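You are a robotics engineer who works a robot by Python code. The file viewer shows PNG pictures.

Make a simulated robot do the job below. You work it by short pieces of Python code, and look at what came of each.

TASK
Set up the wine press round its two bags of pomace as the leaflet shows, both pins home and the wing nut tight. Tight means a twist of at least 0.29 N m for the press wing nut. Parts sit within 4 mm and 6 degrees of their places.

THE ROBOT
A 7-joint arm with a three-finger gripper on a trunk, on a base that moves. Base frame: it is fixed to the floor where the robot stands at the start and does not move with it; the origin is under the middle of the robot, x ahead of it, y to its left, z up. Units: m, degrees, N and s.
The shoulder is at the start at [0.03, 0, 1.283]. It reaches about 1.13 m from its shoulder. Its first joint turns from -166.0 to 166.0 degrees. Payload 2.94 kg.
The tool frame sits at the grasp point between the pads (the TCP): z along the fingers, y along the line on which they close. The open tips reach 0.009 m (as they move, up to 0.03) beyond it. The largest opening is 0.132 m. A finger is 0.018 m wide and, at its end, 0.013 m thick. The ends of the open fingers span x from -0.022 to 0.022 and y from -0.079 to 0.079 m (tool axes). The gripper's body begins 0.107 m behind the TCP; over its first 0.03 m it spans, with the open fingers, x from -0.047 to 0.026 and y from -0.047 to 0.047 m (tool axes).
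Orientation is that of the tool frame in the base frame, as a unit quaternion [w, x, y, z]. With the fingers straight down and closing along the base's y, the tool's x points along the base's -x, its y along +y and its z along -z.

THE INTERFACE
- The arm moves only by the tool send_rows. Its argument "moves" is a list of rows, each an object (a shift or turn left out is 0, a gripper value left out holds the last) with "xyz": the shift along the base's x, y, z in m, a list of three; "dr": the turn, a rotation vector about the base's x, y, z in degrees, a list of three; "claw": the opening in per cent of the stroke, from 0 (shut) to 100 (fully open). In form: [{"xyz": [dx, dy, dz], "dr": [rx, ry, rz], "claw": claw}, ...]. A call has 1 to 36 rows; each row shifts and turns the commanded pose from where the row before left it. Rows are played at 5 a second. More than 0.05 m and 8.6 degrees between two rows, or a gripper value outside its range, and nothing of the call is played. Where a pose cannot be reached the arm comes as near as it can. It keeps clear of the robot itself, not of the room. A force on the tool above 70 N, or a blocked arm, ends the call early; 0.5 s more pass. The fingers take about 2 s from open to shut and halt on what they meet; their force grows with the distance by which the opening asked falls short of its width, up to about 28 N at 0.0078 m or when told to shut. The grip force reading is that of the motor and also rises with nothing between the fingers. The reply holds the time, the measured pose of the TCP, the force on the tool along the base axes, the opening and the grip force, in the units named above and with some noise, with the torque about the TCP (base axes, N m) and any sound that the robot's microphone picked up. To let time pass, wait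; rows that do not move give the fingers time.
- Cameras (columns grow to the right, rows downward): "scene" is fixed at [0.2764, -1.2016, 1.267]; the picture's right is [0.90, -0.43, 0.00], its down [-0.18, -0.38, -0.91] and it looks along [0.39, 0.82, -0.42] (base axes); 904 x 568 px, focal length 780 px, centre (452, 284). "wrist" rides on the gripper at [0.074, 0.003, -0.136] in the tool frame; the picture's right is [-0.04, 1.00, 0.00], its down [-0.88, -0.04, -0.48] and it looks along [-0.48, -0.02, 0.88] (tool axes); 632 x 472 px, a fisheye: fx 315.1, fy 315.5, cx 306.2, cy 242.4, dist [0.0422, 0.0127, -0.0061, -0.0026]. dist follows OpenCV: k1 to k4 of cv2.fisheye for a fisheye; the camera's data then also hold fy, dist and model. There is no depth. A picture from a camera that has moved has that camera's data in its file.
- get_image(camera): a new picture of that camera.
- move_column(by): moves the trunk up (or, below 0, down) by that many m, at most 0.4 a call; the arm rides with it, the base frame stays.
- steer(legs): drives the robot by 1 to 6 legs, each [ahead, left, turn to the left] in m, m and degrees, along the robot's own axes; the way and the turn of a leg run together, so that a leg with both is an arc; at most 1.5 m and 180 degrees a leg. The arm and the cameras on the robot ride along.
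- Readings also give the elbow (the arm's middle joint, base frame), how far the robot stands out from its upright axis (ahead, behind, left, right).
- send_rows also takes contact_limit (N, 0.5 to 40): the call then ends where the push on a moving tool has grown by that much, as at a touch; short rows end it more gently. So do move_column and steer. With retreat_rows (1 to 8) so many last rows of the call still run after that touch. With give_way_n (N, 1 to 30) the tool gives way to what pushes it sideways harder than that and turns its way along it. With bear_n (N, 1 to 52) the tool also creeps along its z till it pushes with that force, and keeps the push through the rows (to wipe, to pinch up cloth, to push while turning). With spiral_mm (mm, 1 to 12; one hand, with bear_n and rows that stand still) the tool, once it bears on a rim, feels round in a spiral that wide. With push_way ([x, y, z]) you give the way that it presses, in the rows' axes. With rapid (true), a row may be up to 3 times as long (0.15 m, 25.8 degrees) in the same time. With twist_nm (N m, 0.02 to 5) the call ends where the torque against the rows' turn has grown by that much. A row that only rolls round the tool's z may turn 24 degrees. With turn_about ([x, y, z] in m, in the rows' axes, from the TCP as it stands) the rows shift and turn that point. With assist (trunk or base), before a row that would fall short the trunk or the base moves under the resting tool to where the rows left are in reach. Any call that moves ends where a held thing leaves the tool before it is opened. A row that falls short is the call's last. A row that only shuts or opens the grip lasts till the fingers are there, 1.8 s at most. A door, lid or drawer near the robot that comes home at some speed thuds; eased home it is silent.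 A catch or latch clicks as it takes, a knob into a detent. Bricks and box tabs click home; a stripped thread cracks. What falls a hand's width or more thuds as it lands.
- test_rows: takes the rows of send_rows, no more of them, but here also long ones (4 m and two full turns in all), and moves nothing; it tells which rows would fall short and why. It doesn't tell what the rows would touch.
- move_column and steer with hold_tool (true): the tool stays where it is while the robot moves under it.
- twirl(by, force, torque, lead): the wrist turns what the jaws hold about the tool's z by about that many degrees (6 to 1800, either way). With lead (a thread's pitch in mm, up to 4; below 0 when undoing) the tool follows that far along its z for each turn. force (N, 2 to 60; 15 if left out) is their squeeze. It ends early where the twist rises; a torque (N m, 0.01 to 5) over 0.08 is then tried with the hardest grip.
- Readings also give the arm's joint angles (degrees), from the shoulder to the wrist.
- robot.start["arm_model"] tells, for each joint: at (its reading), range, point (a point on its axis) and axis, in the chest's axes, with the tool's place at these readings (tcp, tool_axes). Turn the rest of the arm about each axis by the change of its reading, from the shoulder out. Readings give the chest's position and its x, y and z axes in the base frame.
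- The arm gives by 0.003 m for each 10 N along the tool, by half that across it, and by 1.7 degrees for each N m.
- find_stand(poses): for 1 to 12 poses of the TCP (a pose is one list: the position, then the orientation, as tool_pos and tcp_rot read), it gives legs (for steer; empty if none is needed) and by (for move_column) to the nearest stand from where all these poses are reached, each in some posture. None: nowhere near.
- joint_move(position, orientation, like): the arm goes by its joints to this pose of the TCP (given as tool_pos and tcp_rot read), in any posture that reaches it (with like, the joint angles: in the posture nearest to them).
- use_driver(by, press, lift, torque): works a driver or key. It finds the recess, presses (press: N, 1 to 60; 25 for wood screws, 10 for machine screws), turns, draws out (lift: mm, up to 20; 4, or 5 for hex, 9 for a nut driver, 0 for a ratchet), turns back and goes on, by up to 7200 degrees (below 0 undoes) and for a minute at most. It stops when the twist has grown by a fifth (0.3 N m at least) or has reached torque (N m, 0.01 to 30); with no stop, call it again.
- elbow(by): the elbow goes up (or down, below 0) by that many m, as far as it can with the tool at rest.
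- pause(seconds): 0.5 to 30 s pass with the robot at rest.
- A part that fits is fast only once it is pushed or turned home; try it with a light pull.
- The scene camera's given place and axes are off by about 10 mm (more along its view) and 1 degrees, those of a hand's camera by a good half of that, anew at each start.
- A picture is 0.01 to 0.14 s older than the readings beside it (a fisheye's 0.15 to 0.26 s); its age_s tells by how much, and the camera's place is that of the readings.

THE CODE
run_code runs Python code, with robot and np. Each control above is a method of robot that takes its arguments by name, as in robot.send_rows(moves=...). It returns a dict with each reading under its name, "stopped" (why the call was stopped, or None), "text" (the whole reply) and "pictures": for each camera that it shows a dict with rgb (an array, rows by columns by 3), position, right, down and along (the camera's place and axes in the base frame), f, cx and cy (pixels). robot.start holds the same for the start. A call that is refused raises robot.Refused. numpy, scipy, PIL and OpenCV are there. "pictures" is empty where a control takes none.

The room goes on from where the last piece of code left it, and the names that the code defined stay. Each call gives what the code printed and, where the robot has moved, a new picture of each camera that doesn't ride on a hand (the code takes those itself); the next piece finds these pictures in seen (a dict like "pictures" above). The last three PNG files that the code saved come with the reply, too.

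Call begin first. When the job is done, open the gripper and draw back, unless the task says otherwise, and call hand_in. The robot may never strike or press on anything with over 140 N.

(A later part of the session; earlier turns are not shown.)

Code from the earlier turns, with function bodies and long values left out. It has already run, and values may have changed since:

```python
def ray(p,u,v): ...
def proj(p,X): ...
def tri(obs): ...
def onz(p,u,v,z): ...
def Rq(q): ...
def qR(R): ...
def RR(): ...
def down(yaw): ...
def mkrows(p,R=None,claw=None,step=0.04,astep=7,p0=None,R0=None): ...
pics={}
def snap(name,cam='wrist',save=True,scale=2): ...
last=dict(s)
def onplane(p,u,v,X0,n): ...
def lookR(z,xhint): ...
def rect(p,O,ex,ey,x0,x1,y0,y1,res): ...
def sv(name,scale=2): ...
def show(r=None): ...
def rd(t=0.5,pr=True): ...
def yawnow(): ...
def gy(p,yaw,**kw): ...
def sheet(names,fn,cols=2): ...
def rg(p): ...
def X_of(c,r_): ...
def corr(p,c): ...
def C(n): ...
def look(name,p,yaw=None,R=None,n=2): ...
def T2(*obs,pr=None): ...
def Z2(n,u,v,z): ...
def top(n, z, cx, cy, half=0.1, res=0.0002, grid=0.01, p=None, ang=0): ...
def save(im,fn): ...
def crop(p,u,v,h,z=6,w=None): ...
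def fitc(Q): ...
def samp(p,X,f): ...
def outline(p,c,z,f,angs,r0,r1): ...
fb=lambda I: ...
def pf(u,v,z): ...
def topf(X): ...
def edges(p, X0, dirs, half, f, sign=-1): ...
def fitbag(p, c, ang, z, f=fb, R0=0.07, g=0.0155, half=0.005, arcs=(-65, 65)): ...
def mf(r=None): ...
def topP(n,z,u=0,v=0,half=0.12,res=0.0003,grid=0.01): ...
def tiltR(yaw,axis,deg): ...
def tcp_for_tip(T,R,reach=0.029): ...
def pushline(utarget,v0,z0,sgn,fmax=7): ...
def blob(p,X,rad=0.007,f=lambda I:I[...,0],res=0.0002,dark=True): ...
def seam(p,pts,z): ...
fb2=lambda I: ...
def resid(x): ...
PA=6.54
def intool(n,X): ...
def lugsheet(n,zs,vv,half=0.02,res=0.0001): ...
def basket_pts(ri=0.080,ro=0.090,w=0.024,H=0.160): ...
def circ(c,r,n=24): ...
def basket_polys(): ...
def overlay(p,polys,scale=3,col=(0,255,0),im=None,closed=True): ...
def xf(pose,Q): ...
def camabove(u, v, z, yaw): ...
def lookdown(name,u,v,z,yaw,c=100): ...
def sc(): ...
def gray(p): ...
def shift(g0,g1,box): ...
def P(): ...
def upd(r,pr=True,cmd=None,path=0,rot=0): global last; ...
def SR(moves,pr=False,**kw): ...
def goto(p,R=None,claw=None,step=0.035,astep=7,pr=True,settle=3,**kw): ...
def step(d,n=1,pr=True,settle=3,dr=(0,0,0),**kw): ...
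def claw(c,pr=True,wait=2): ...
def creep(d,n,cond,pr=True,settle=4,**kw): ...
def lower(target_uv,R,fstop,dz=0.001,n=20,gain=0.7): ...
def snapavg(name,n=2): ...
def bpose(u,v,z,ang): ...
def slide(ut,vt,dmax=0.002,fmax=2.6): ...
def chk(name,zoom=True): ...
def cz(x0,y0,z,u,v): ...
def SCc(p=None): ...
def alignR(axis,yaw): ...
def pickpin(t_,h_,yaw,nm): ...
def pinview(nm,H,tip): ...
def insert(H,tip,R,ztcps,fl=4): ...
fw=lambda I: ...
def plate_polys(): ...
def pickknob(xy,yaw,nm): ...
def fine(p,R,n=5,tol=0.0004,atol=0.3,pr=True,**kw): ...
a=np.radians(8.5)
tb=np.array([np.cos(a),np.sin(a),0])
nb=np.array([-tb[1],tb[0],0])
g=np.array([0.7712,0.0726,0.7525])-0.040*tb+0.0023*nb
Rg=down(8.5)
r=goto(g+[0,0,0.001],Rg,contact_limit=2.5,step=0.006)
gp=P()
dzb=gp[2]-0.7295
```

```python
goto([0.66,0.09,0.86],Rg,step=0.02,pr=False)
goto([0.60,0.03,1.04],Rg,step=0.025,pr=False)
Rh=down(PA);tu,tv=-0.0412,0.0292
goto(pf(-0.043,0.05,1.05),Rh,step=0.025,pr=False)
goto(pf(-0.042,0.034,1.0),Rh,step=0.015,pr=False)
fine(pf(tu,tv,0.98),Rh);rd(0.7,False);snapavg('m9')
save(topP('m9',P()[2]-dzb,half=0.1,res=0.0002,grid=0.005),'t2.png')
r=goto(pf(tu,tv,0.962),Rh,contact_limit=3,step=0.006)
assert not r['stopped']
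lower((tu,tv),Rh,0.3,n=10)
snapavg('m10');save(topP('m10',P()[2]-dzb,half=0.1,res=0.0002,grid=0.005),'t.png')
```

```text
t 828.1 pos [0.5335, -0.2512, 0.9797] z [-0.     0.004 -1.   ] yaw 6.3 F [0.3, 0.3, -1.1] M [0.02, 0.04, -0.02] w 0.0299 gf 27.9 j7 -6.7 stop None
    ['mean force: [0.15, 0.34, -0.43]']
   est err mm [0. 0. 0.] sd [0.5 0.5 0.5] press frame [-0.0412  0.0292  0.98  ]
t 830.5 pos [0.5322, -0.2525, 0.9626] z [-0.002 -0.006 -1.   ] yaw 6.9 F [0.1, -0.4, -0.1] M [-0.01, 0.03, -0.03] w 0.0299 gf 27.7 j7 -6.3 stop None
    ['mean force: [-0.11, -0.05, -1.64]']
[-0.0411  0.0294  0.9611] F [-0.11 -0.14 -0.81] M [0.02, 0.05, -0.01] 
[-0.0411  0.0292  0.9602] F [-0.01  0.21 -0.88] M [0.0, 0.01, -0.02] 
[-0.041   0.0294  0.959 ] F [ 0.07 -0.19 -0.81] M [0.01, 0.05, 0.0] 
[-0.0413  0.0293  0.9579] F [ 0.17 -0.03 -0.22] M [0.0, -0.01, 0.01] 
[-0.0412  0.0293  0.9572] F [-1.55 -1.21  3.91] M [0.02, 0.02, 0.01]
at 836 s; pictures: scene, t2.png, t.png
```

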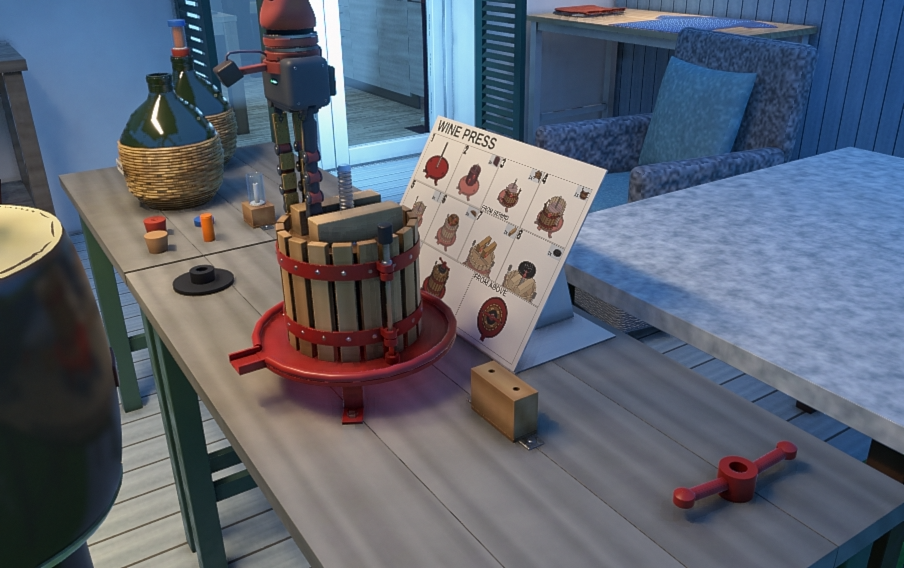

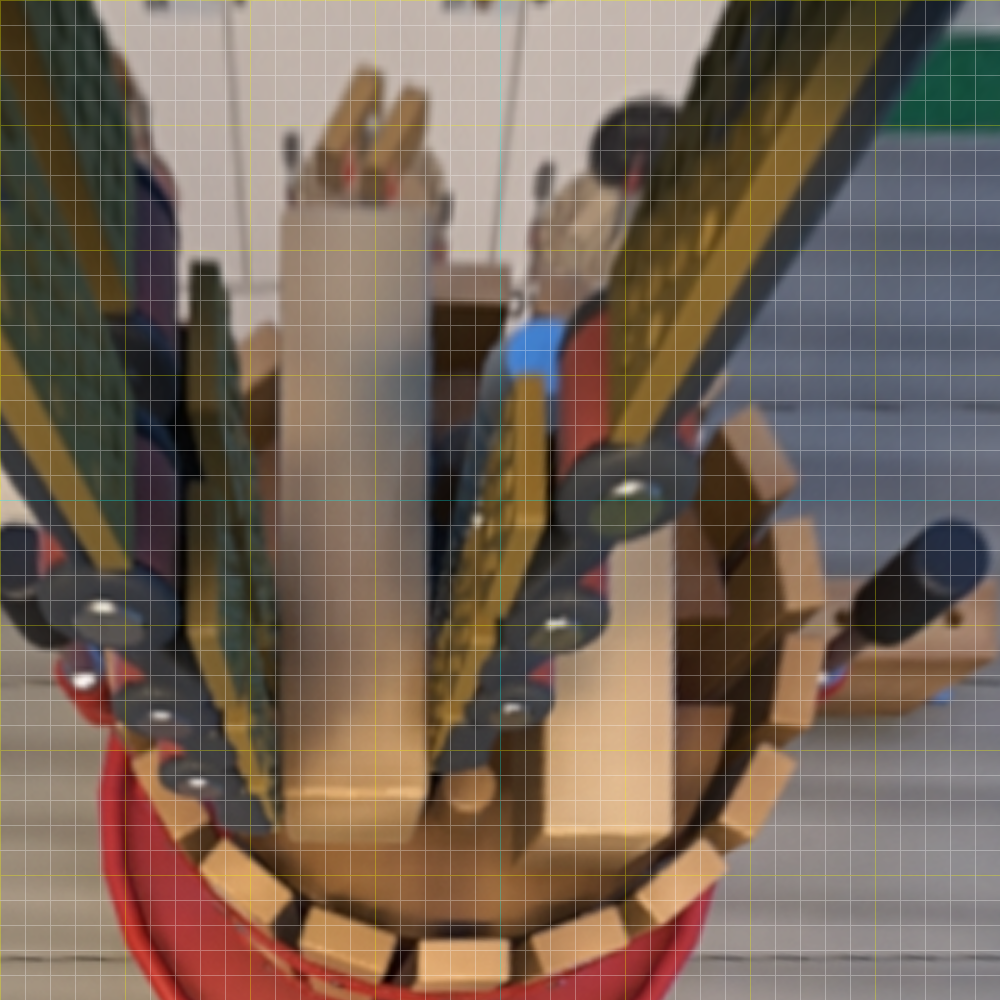

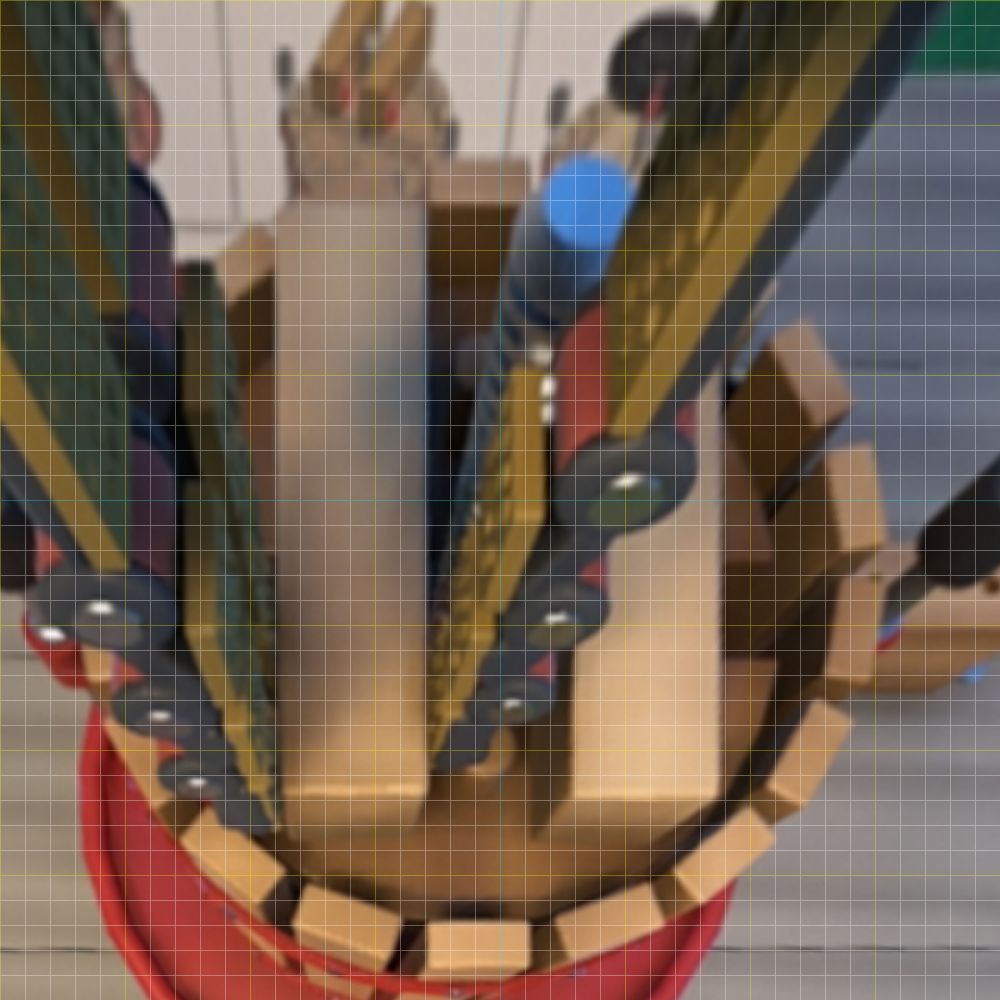

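```python
step([0,0,0.0005],pr=False)
claw(31,wait=3)
step([0,0,0.10],6,pr=False)
lookdown('m11',0,0,1.05,PA,c=60)
save(topP('m11',0.935,half=0.1,res=0.00025,grid=0.01),'t.png')
goto([0.46,0.08,1.03],down(6.5),claw=50,pr=False)
goto([0.47,0.125,0.84],down(6.5),pr=False)
fine([0.48,0.125,0.80],down(6.5),n=2);rd(0.7,False);snapavg('d1');sv('d1')
T2(('h5',152,306),('b3',513,189),('b2',934,295),('h7',1150,235),('h3',1163,118),pr='disc hole')
save(top('d1',0.7235,0.438,0.1228,half=0.04,res=0.0001,ang=6.5,grid=0.005),'t2.png')
```

```text
t 838.6 pos [0.5331, -0.2513, 0.9576] z [ 0.001 -0.01  -1.   ] yaw 6.8 F [0.2, -0.2, 0.2] M [0.03, -0.05, 0.02] w 0.041 gf 0.0 j7 -6.0 stop None
    ['mean force: [0.09, 0.11, -0.12]']
m11 cam [0.002  0.0004 1.1866]
t 854.5 pos [0.4794, 0.1267, 0.7997] z [ 0.008  0.002 -1.   ] yaw 6.2 F [-0.7, -0.4, -0.2] M [-0.04, -0.01, 0.03] w 0.0663 gf 0.1 j7 37.7 stop None
    ['mean force: [0.06, -0.48, 0.37]']
   est err mm [-0.2  0.5 -0.1] sd [0.5 0.5 0.5] press frame [-0.0516  0.4101  0.7999]
disc hole [0.4376 0.1221 0.7249] [0.3 1.  0.7 0.4 1.1]
at 855 s; pictures: scene, t.png, d1.png, t2.png
```

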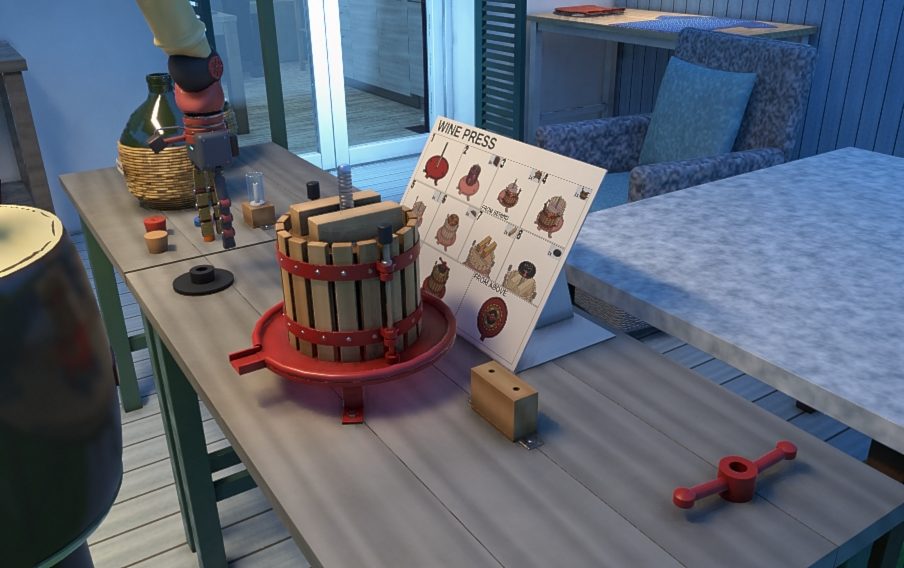

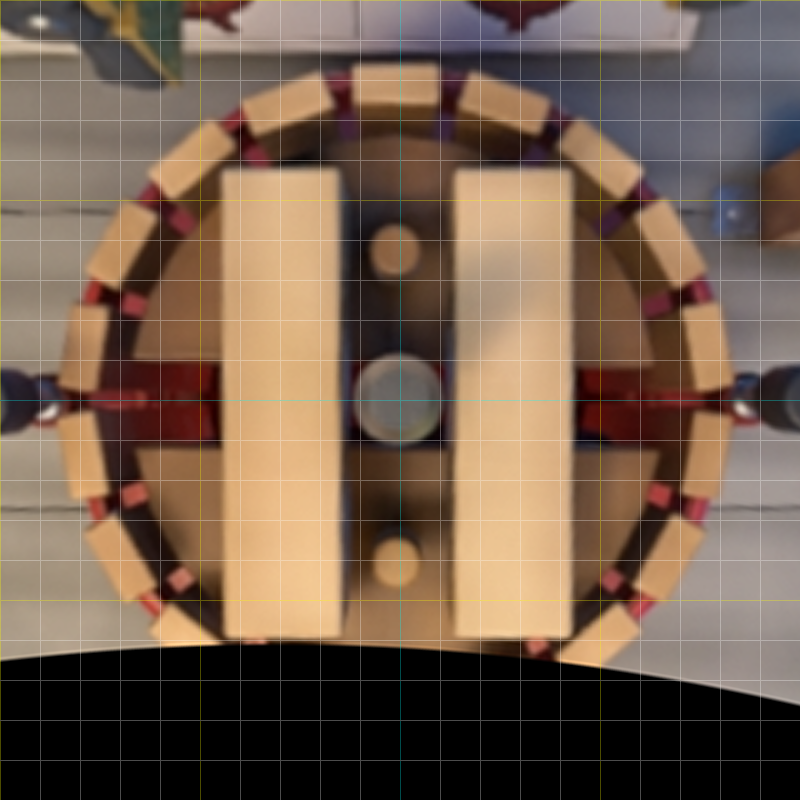

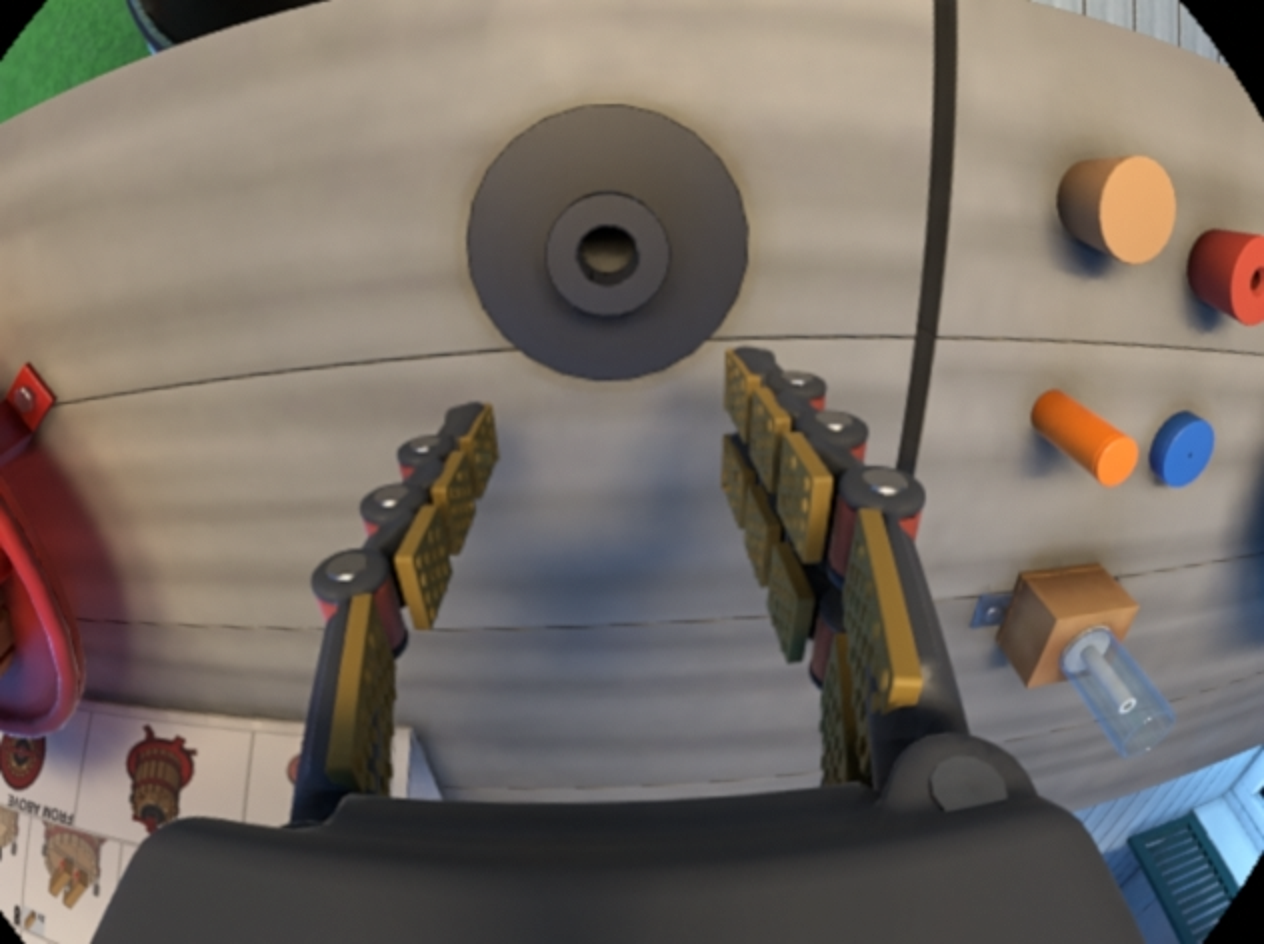

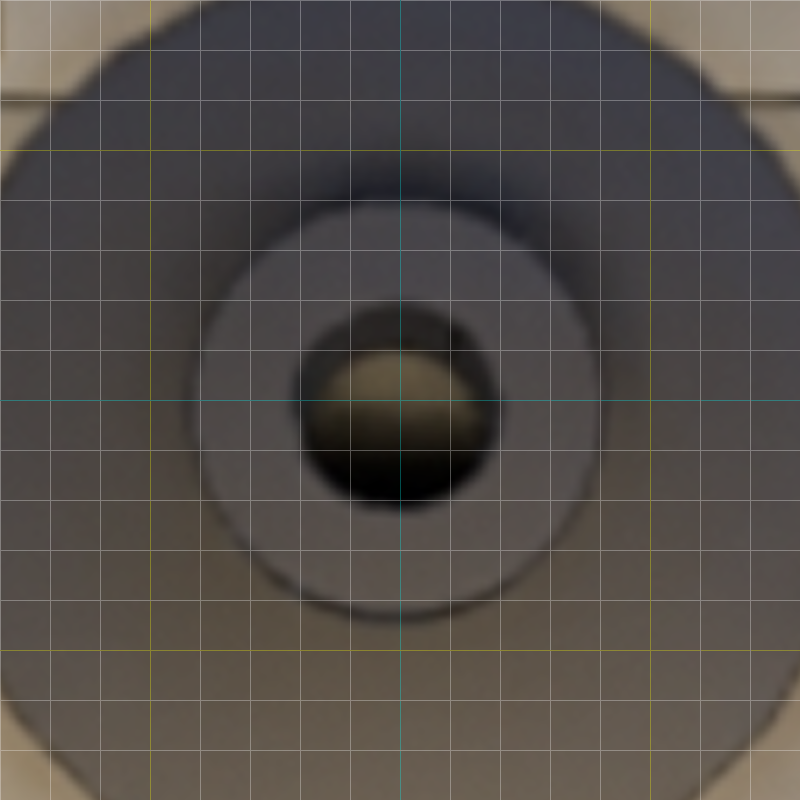

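```python
g=np.array([0.4375,0.1227,0.7445]);Rg=down(6.5)
goto(g+[0,0,0.035],Rg,claw=44,pr=False);fine(g+[0,0,0.03],Rg,n=3,pr=False)
r=goto(g+[0,0,0.001],Rg,contact_limit=3,step=0.006);assert not r['stopped']
fine(g,Rg,n=3);claw(0,wait=4);gp=P()
step([0,0,0.03],4);rd(0.7);snapavg('d2',2)
dzd=gp[2]-0.7240
save(top('d2',P()[2]-dzd,*P()[:2],half=0.06,res=0.00015,ang=yawnow(),grid=0.005),'t2.png')
goto([0.45,0.10,1.08],Rg,step=0.025,pr=False)
Rh=down(PA)
goto(pf(0,0,1.08),Rh,step=0.025,pr=False)
fine(pf(0,0,1.052),Rh);rd(0.7,False);snapavg('d3');sv('d3')
q=sc();im=overlay(SCc(q),[circ(pf(0,0,0.9895),0.006),circ(P()-[0,0,dzd+0.030],0.0105),circ(P()-[0,0,dzd+0.030],0.0515)],6)
save(im[90*6:210*6,280*6:410*6],'t3.png')
```

```text
t 859.2 pos [0.4371, 0.1228, 0.7436] z [ 0.004  0.002 -1.   ] yaw 6.5 F [0.0, -0.9, 0.6] M [-0.04, 0.03, 0.02] w 0.0587 gf 0.0 j7 39.6 stop None
    ['mean force: [0.15, 0.06, -0.19]']
t 860.1 pos [0.4372, 0.1229, 0.7436] z [ 0.004  0.002 -1.   ] yaw 6.5 F [0.1, 0.7, -0.3] M [0.02, 0.0, 0.01] w 0.0587 gf 0.1 j7 39.6 stop None
    ['mean force: [0.15, -0.39, 0.2]']
   est err mm [0. 0. 0.] sd [0.5 0.5 0.5] press frame [-0.094   0.4122  0.7445]
t 862.1 pos [0.4384, 0.1246, 0.7449] z [ 0.002  0.002 -1.   ] yaw 6.8 F [1.2, 0.5, 0.0] M [-0.07, 0.05, -0.02] w 0.041 gf 27.1 j7 39.3 stop None
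    ['mean force: [0.47, -0.08, 0.19]']
t 863.6 pos [0.4378, 0.1225, 0.7744] z [ 0.002  0.002 -1.   ] yaw 6.8 F [0.0, -0.5, -6.2] M [0.01, 0.01, 0.02] w 0.041 gf 27.3 j7 39.5 stop None
    ['mean force: [0.4, -0.12, -6.08]']
   press frame [-0.0937  0.4124  0.7744]
t 864.3 pos [0.4392, 0.1213, 0.775] z [ 0.002  0.002 -1.   ] yaw 6.8 F [-0.4, 0.3, -5.8] M [-0.01, -0.01, 0.01] w 0.041 gf 27.9 j7 39.4 stop None
    ['mean force: [-0.37, -0.26, -6.28]']
t 875.0 pos [0.5774, -0.2765, 1.0519] z [ 0.    -0.002 -1.   ] yaw 6.7 F [-0.4, -0.4, -5.9] M [-0.01, -0.01, -0.01] w 0.041 gf 27.2 j7 -9.3 stop None
    ['mean force: [-0.03, -0.22, -5.87]']
   est err mm [-0.1 -0.1 -0. ] sd [0.5 0.5 0.5] press frame [-0.0002 -0.0001  1.052 ]
at 876 s; pictures: scene, t2.png, d3.png, t3.png
```

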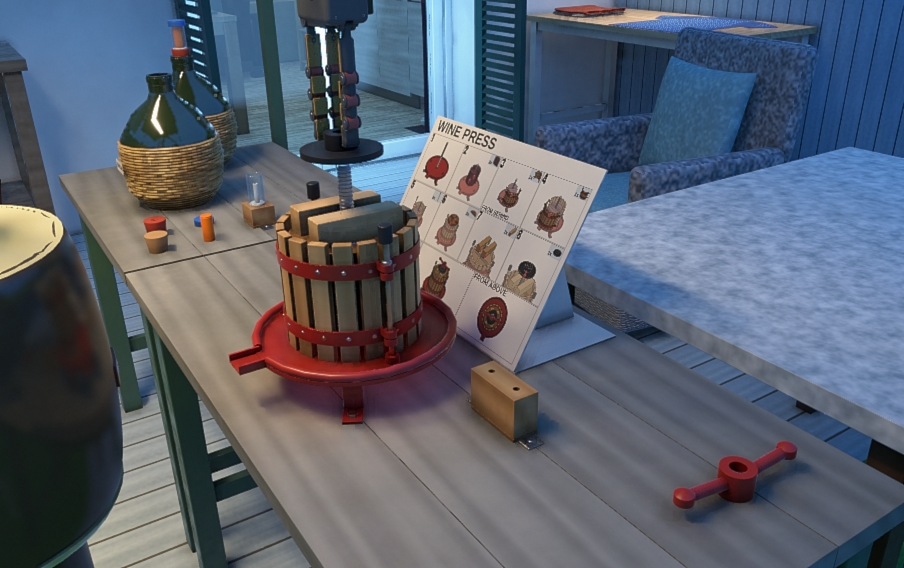

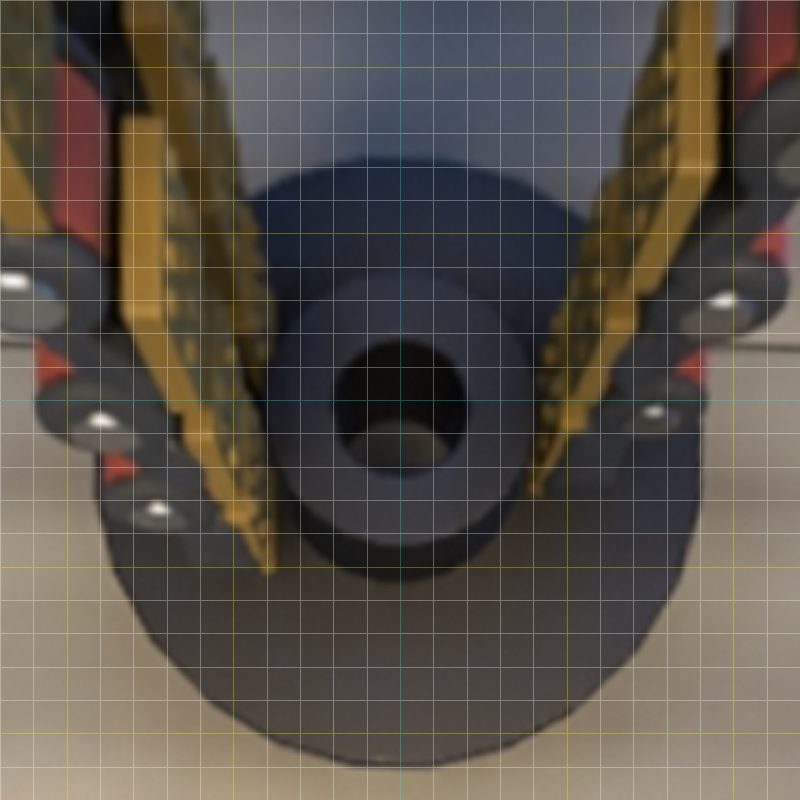

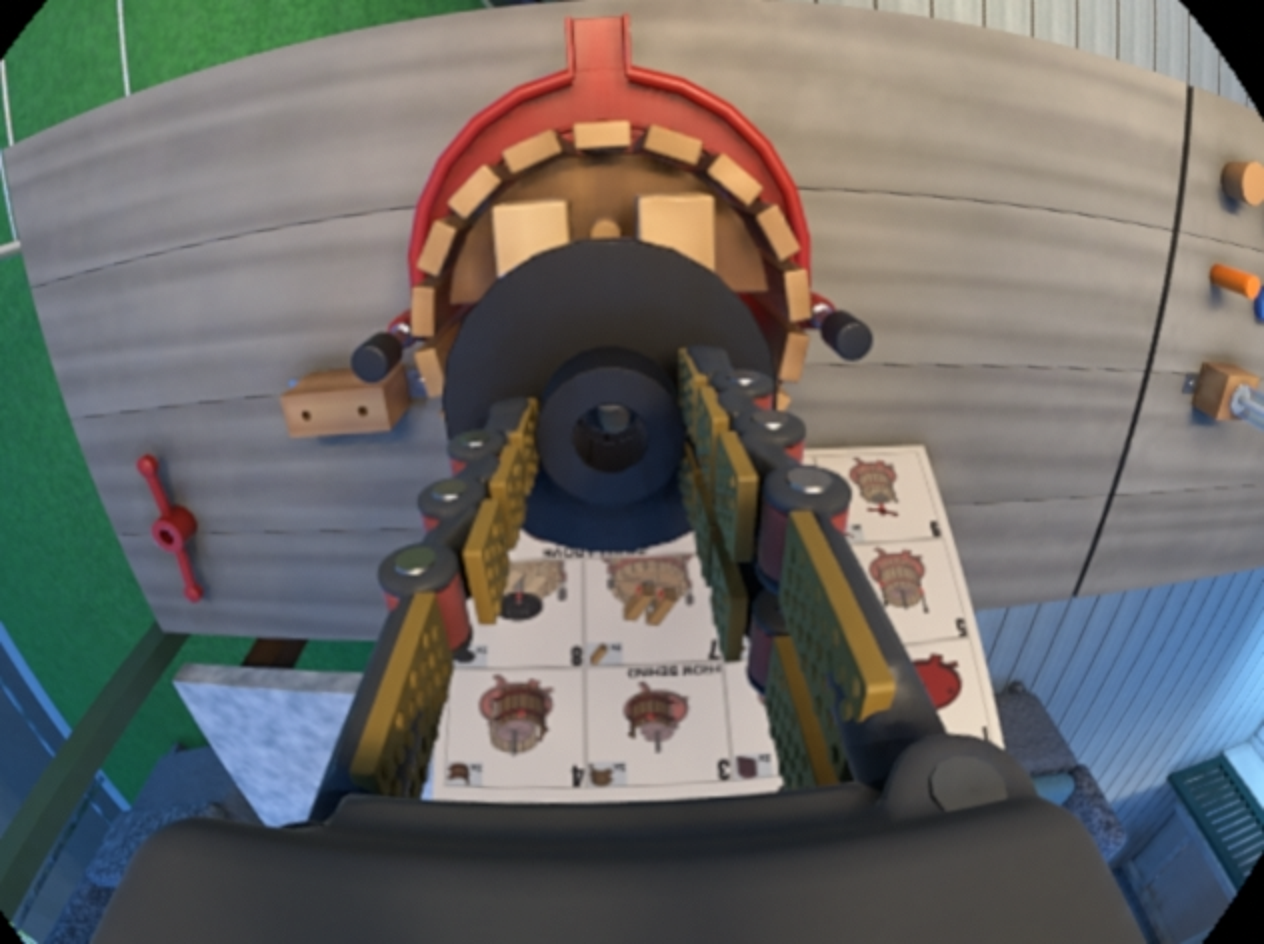

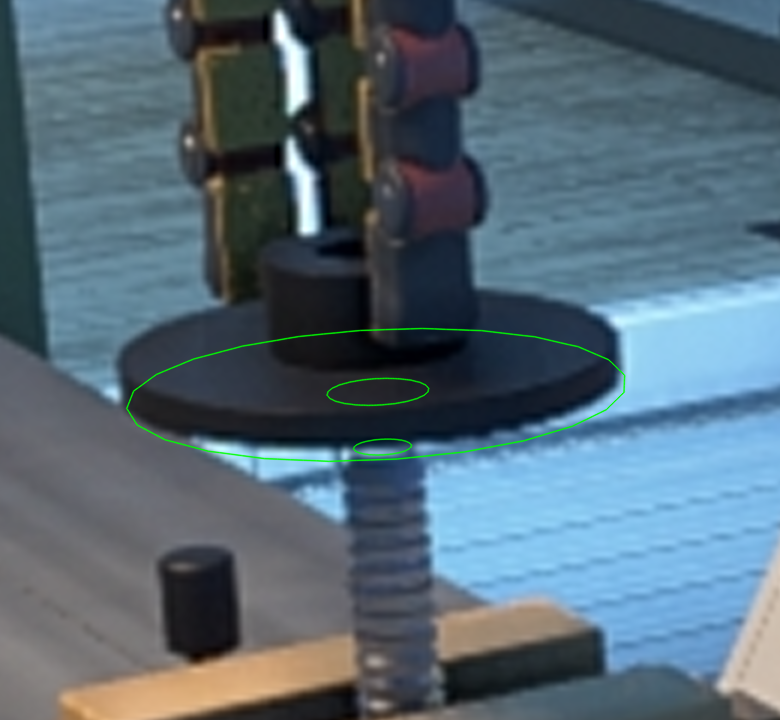

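```python
tu,tv=0.0008,0.0
for z in (1.045,1.03,1.01,0.992):
    r=goto(pf(tu,tv,z),Rh,contact_limit=4,step=0.005,pr=False,settle=4);print(topf(P()),mf(),r['moment'])
    if r['stopped']: break
else:
    lower((tu,tv),Rh,-1.5,n=12)
save(crop(sc(),350,200,50,7,80),'t3.png')
```

```text
[0.0011 0.0002 1.0453] [ 0.19  0.11 -5.97] [-0.01, 0.03, 0.01]
[ 0.0006 -0.0001  1.0301] [ 0.34 -0.03 -6.17] [0.01, 0.0, 0.02]
[0.001  0.0001 1.0102] [ 0.01  0.1  -6.05] [0.01, 0.01, 0.0]
[0.0006 0.0002 0.9917] [ 0.2  -0.37 -6.2 ] [-0.02, 0.0, -0.02]
[0.0007 0.0004 0.9909] F [-0.13  0.01 -6.25] M [-0.03, -0.03, 0.0] 
[ 0.0009 -0.      0.9897] F [ 0.07  0.02 -6.14] M [-0.01, -0.03, -0.01] 
[ 0.0009 -0.0001  0.9887] F [ 0.09  0.2  -6.02] M [0.01, -0.02, -0.02] 
[ 0.0009 -0.0001  0.9878] F [ 0.04  0.11 -5.99] M [-0.01, 0.01, -0.02] 
[0.0007 0.0001 0.9871] F [ 0.1  -0.01 -5.93] M [0.0, 0.0, 0.03] 
[ 0.0006 -0.      0.9863] F [-0.07  0.03 -6.22] M [0.01, -0.01, 0.02] 
[ 0.0008 -0.0001  0.9853] F [-0.06  0.22 -6.43] M [-0.01, -0.01, 0.02] 
[ 0.0007 -0.0002  0.9843] F [-0.09  0.11 -5.71] M [0.0, -0.01, 0.01] 
[ 0.0007 -0.0002  0.9838] F [-0.71 -0.31 -3.  ] M [0.14, -0.01, 0.04] 
[ 0.0008 -0.      0.985 ] F [ 1.14 -0.77  0.53] M [-0.02, -0.09, 0.01]
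at 894 s; pictures: scene, t3.png
```

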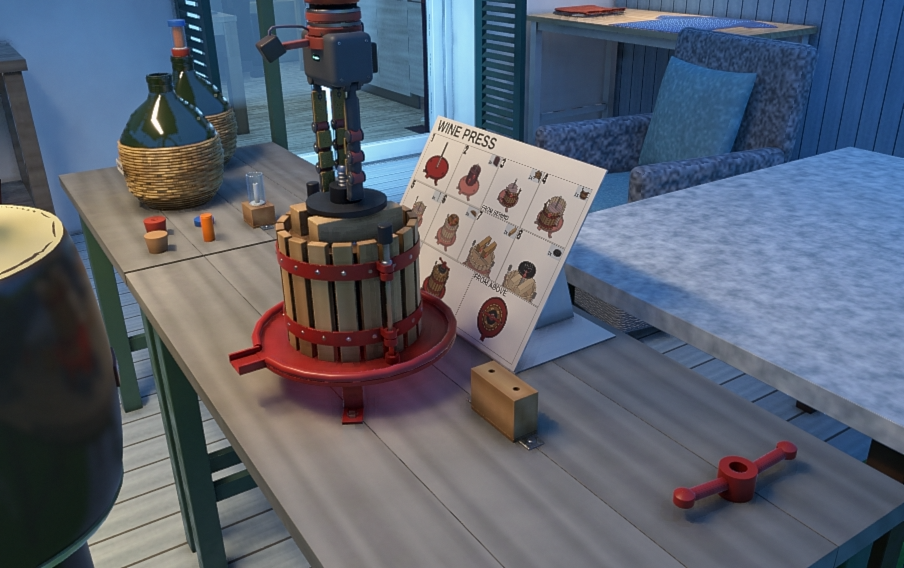

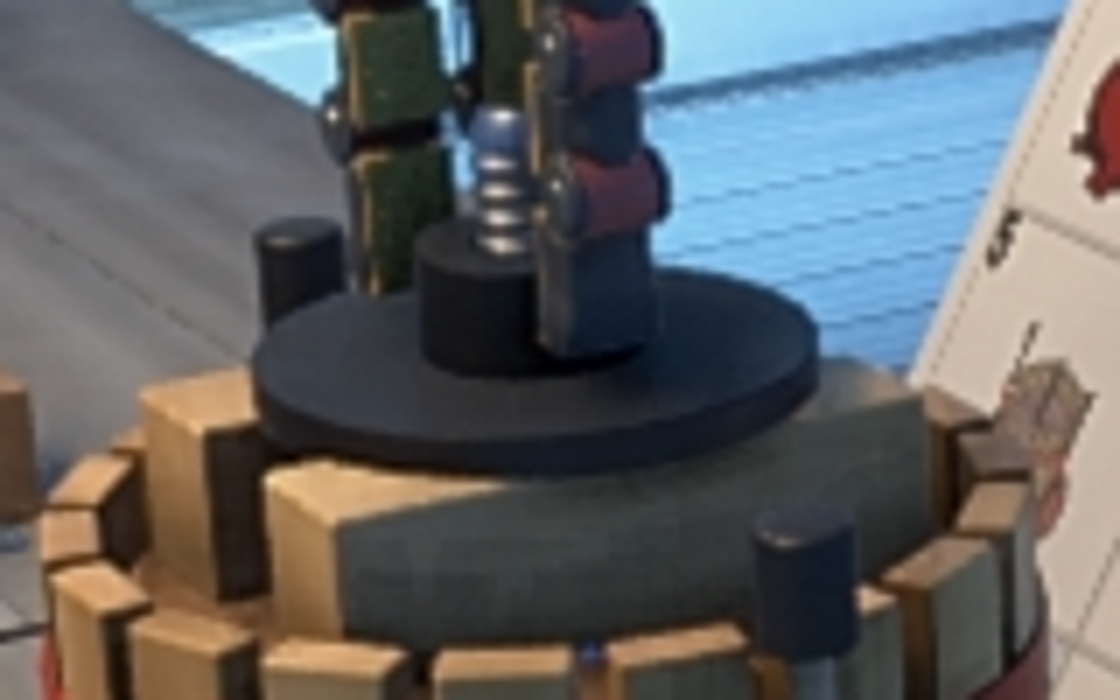

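```python
claw(46,wait=3)
step([0,0,0.12],6,pr=False)
goto([0.58,-0.33,1.12],down(6.5),pr=False)
upd(robot.steer(legs=[[0.025,-0.13,0]]));print(last['robot x, y, heading'],last['chest position'],last['chest axes']);rd(2)
# pitch from earlier close pictures of the bare spindle
for n in ('k11','k20','b7','p1','b14'):
    p=C(n);cam=p['position'];d=cam-pf(0,0,cam[2]);d/=np.linalg.norm(d)
    zs=np.arange(0.905,0.975,0.0001);v=samp(p,np.array([pf(0,0,z)+d*0.0085 for z in zs]),lambda I:I.sum(-1));v=v-np.convolve(v,np.ones(81)/81,'same');v=v[45:-45];zz=zs[45:-45]
    ps=np.arange(0.002,0.009,0.00005);amp=[abs((v*np.exp(2j*np.pi*zz/q)).sum()) for q in ps];print(n,'pitch',ps[np.argmax(amp)])
save(crop(pics['k11'],135,260,80,7,75),'t.png')
```

```text
t 895.7 pos [0.5786, -0.2771, 0.9851] z [ 0.    -0.002 -1.   ] yaw 6.5 F [0.8, -0.3, -0.2] M [-0.01, -0.03, 0.01] w 0.0603 gf 0.1 j7 -9.7 stop None
    ['mean force: [-0.02, -0.28, -0.88]']
t 900.9 pos [0.6094, -0.46, 1.1173] z [-0.004  0.006 -1.   ] yaw 6.5 F [-0.4, 0.6, -0.8] M [-0.03, -0.02, 0.02] w 0.0603 gf 0.1 j7 -16.2 stop None
[0.1056, -0.4156, -0.0] [0.1146, -0.3948, 1.1573] [[1.0, -0.0003, -0.0098], [0.0001, 0.9998, -0.0181], [0.0098, 0.0181, 0.9998]]
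t 902.9 pos [0.6077, -0.4591, 1.1175] z [-0.002  0.006 -1.   ] yaw 6.5 F [-0.2, 0.0, 0.1] M [0.03, 0.01, -0.03] w 0.0603 gf 0.1 j7 -16.2 stop None
    ['mean force: [-0.03, -0.07, 0.06]']
k11 pitch 0.005000000000000008
k20 pitch 0.00575000000000001
b7 pitch 0.004900000000000008
p1 pitch 0.005250000000000008
b14 pitch 0.005000000000000008
at 903 s; pictures: scene, t.png
```

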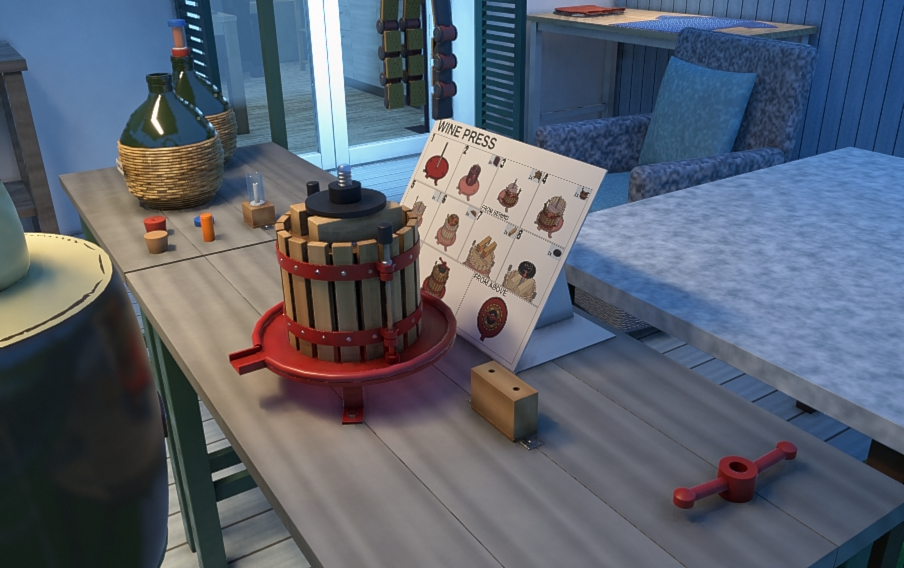

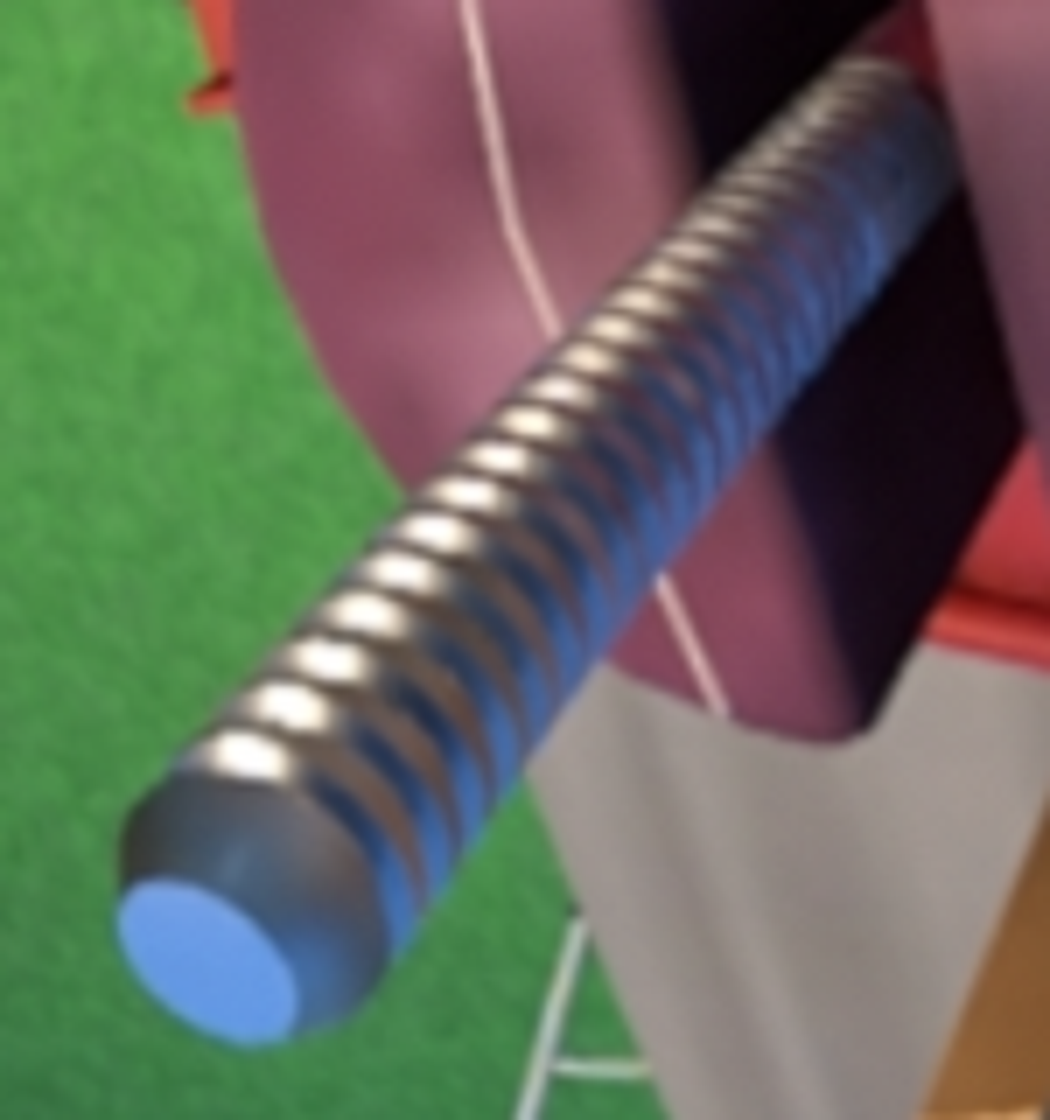

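```python
goto([0.80,-0.68,1.0],down(3.4),claw=46,pr=False)
goto([0.87,-0.715,0.83],down(3.4),pr=False)
fine([0.875,-0.715,0.80],down(3.4),n=2);rd(0.7,False);snapavg('n1');sv('n1')
print(last['joint angles'])
save(top('n1',0.7275,0.8476,-0.7164,half=0.1,res=0.0002,ang=3.4,grid=0.005),'t.png')
```

```text
t 911.5 pos [0.8755, -0.7151, 0.7998] z [ 0.002 -0.002 -1.   ] yaw 3.4 F [-0.4, -0.6, -0.5] M [0.01, -0.01, 0.0] w 0.0603 gf 0.1 j7 -27.7 stop None
    ['mean force: [-0.17, -0.26, 0.29]']
   est err mm [ 0.1 -0.  -0.1] sd [0.5 0.5 0.5] press frame [ 0.2454 -0.4699  0.7999]
[23.5, 62.3, 16.8, 44.0, 1.3, 56.6, -27.7]
at 912 s; pictures: scene, n1.png, t.png
```

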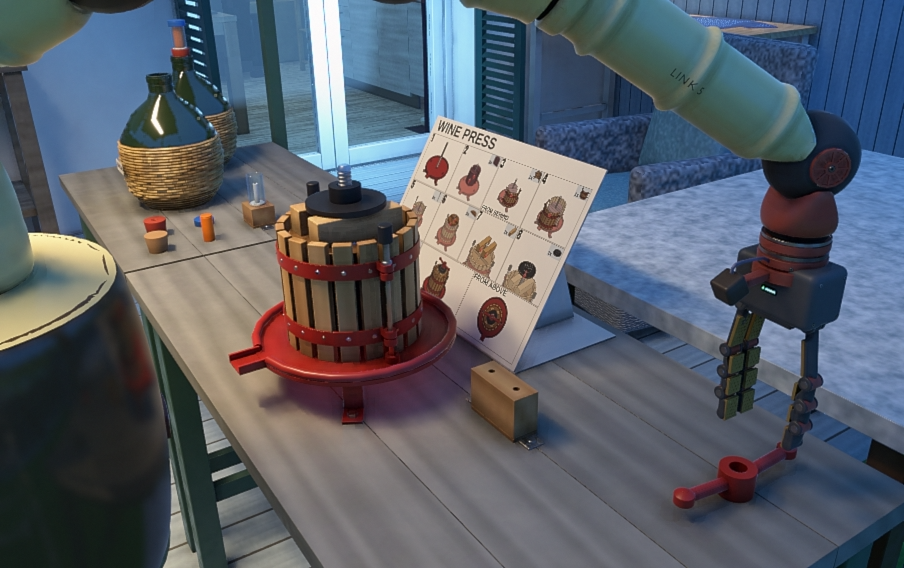

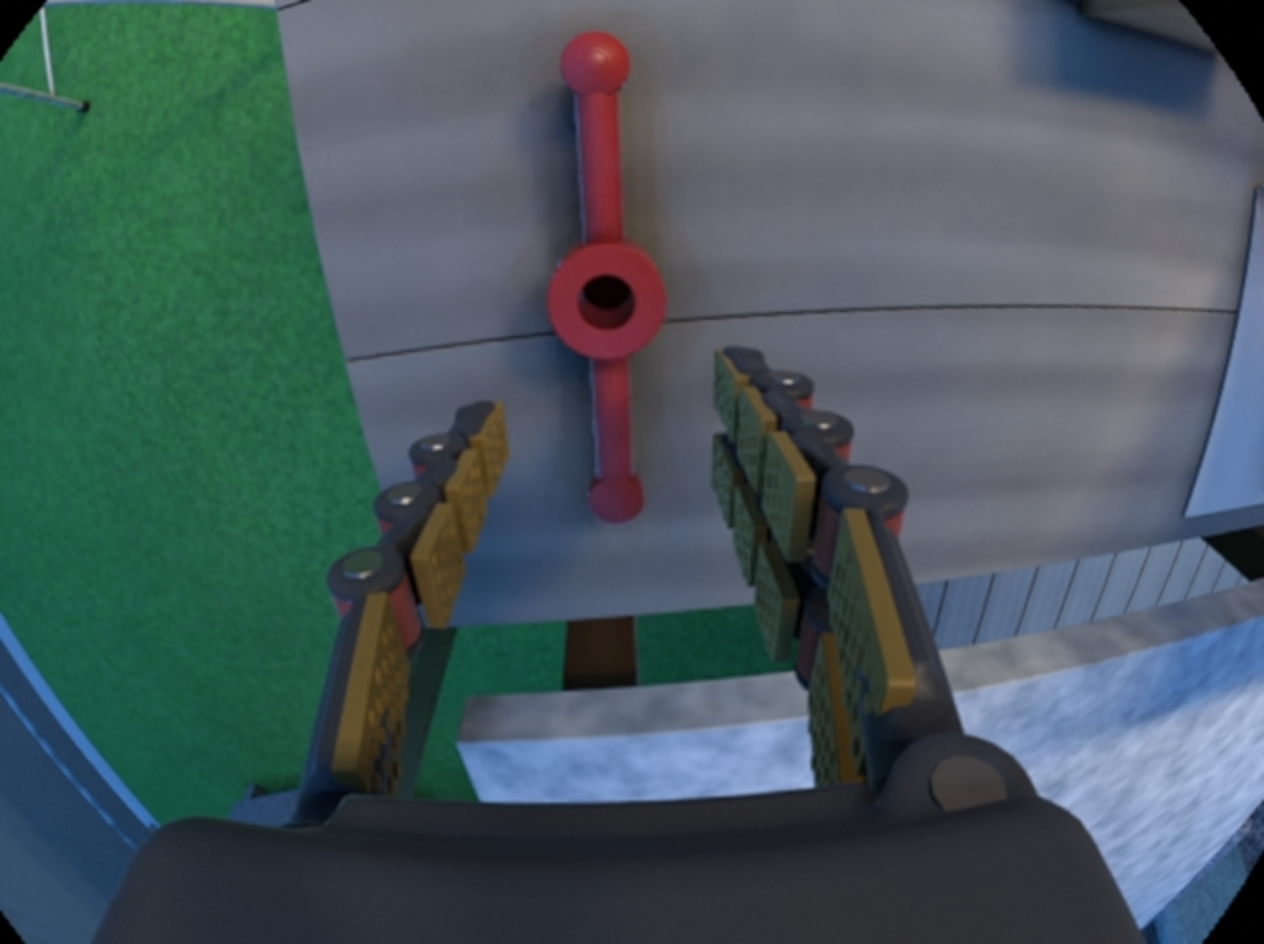

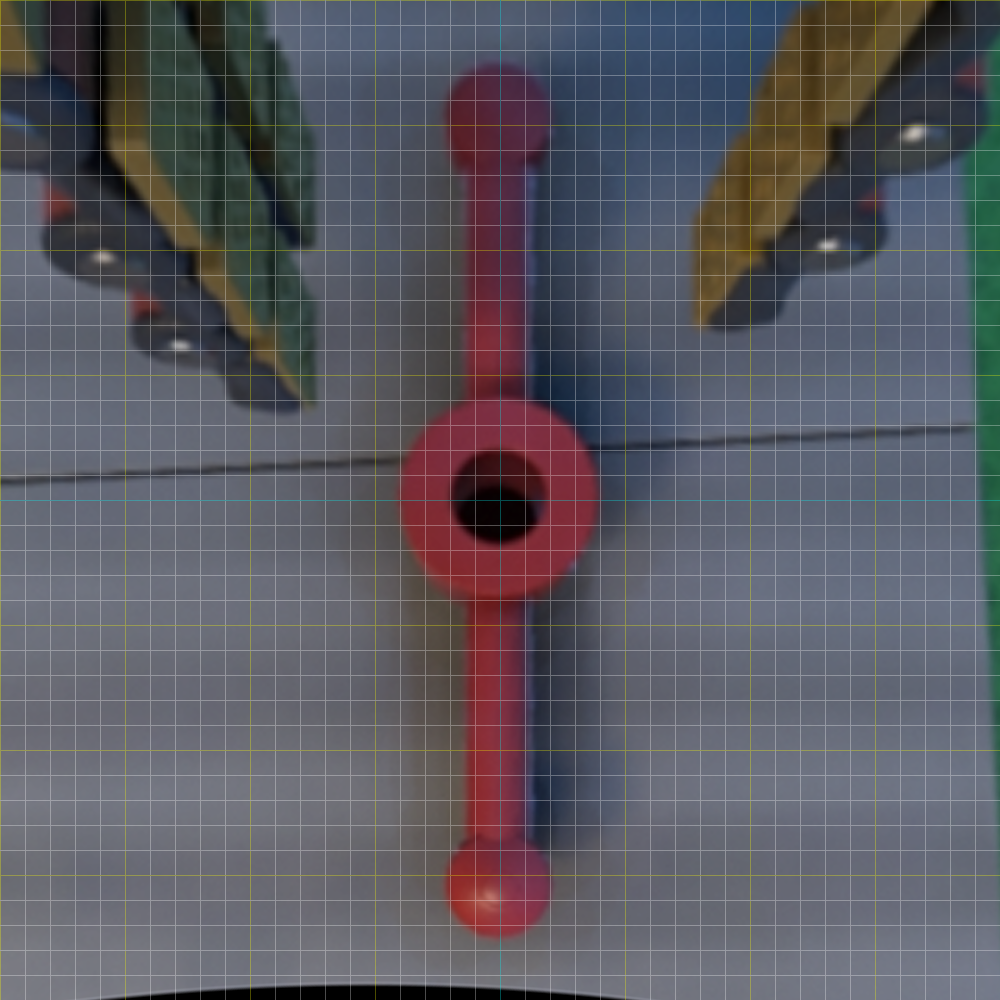

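```python
print(P(), yawnow())
snapavg('n0',2)
sv('n0')
```

```text
[ 0.8751 -0.715   0.7999] 3.4366017206718964
at 912 s; pictures: n0.png
```

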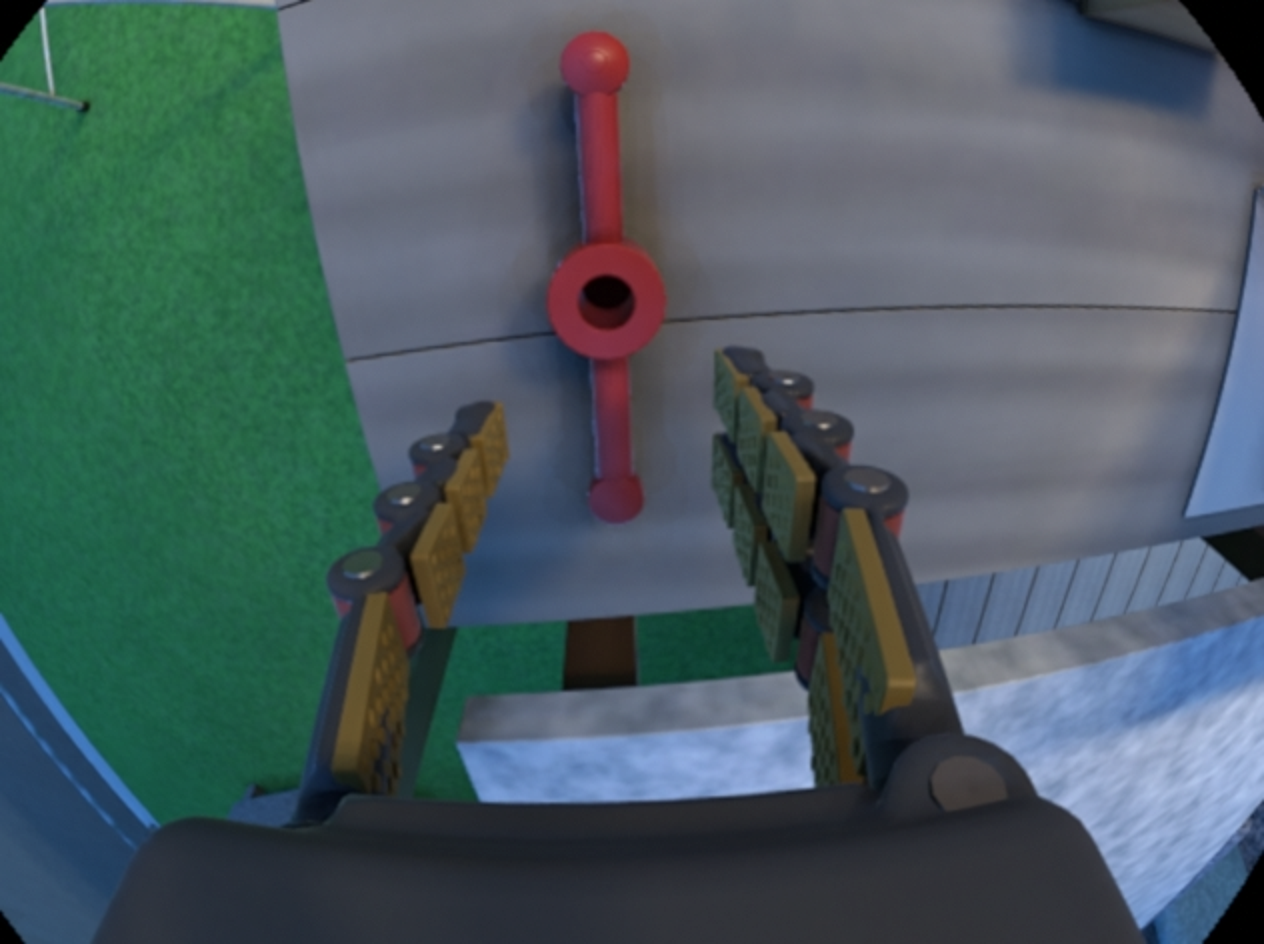

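```python
NC=np.array([0.8483,-0.7161]);Rn=down(3.4)
fine([NC[0],NC[1],0.785],Rn)
snapavg('n1',2)
a=top('n0',0.7275,NC[0],NC[1],0.04,0.0002,0.01,ang=3.4);b=top('n1',0.7275,NC[0],NC[1],0.04,0.0002,0.01,ang=3.4)
save(np.hstack([a,b]),'t.png');sv('n1')
```

```text
t 913.1 pos [0.8496, -0.7165, 0.7848] z [ 0.002 -0.002 -1.   ] yaw 3.4 F [0.1, 0.0, 0.3] M [0.0, 0.02, 0.01] w 0.0603 gf 0.0 j7 -28.7 stop None
    ['mean force: [-0.23, 0.0, -0.47]']
   est err mm [ 0.4 -0.1 -0.1] sd [0.5 0.5 0.5] press frame [ 0.219  -0.4681  0.7849]
at 913 s; pictures: scene, t.png, n1.png
```

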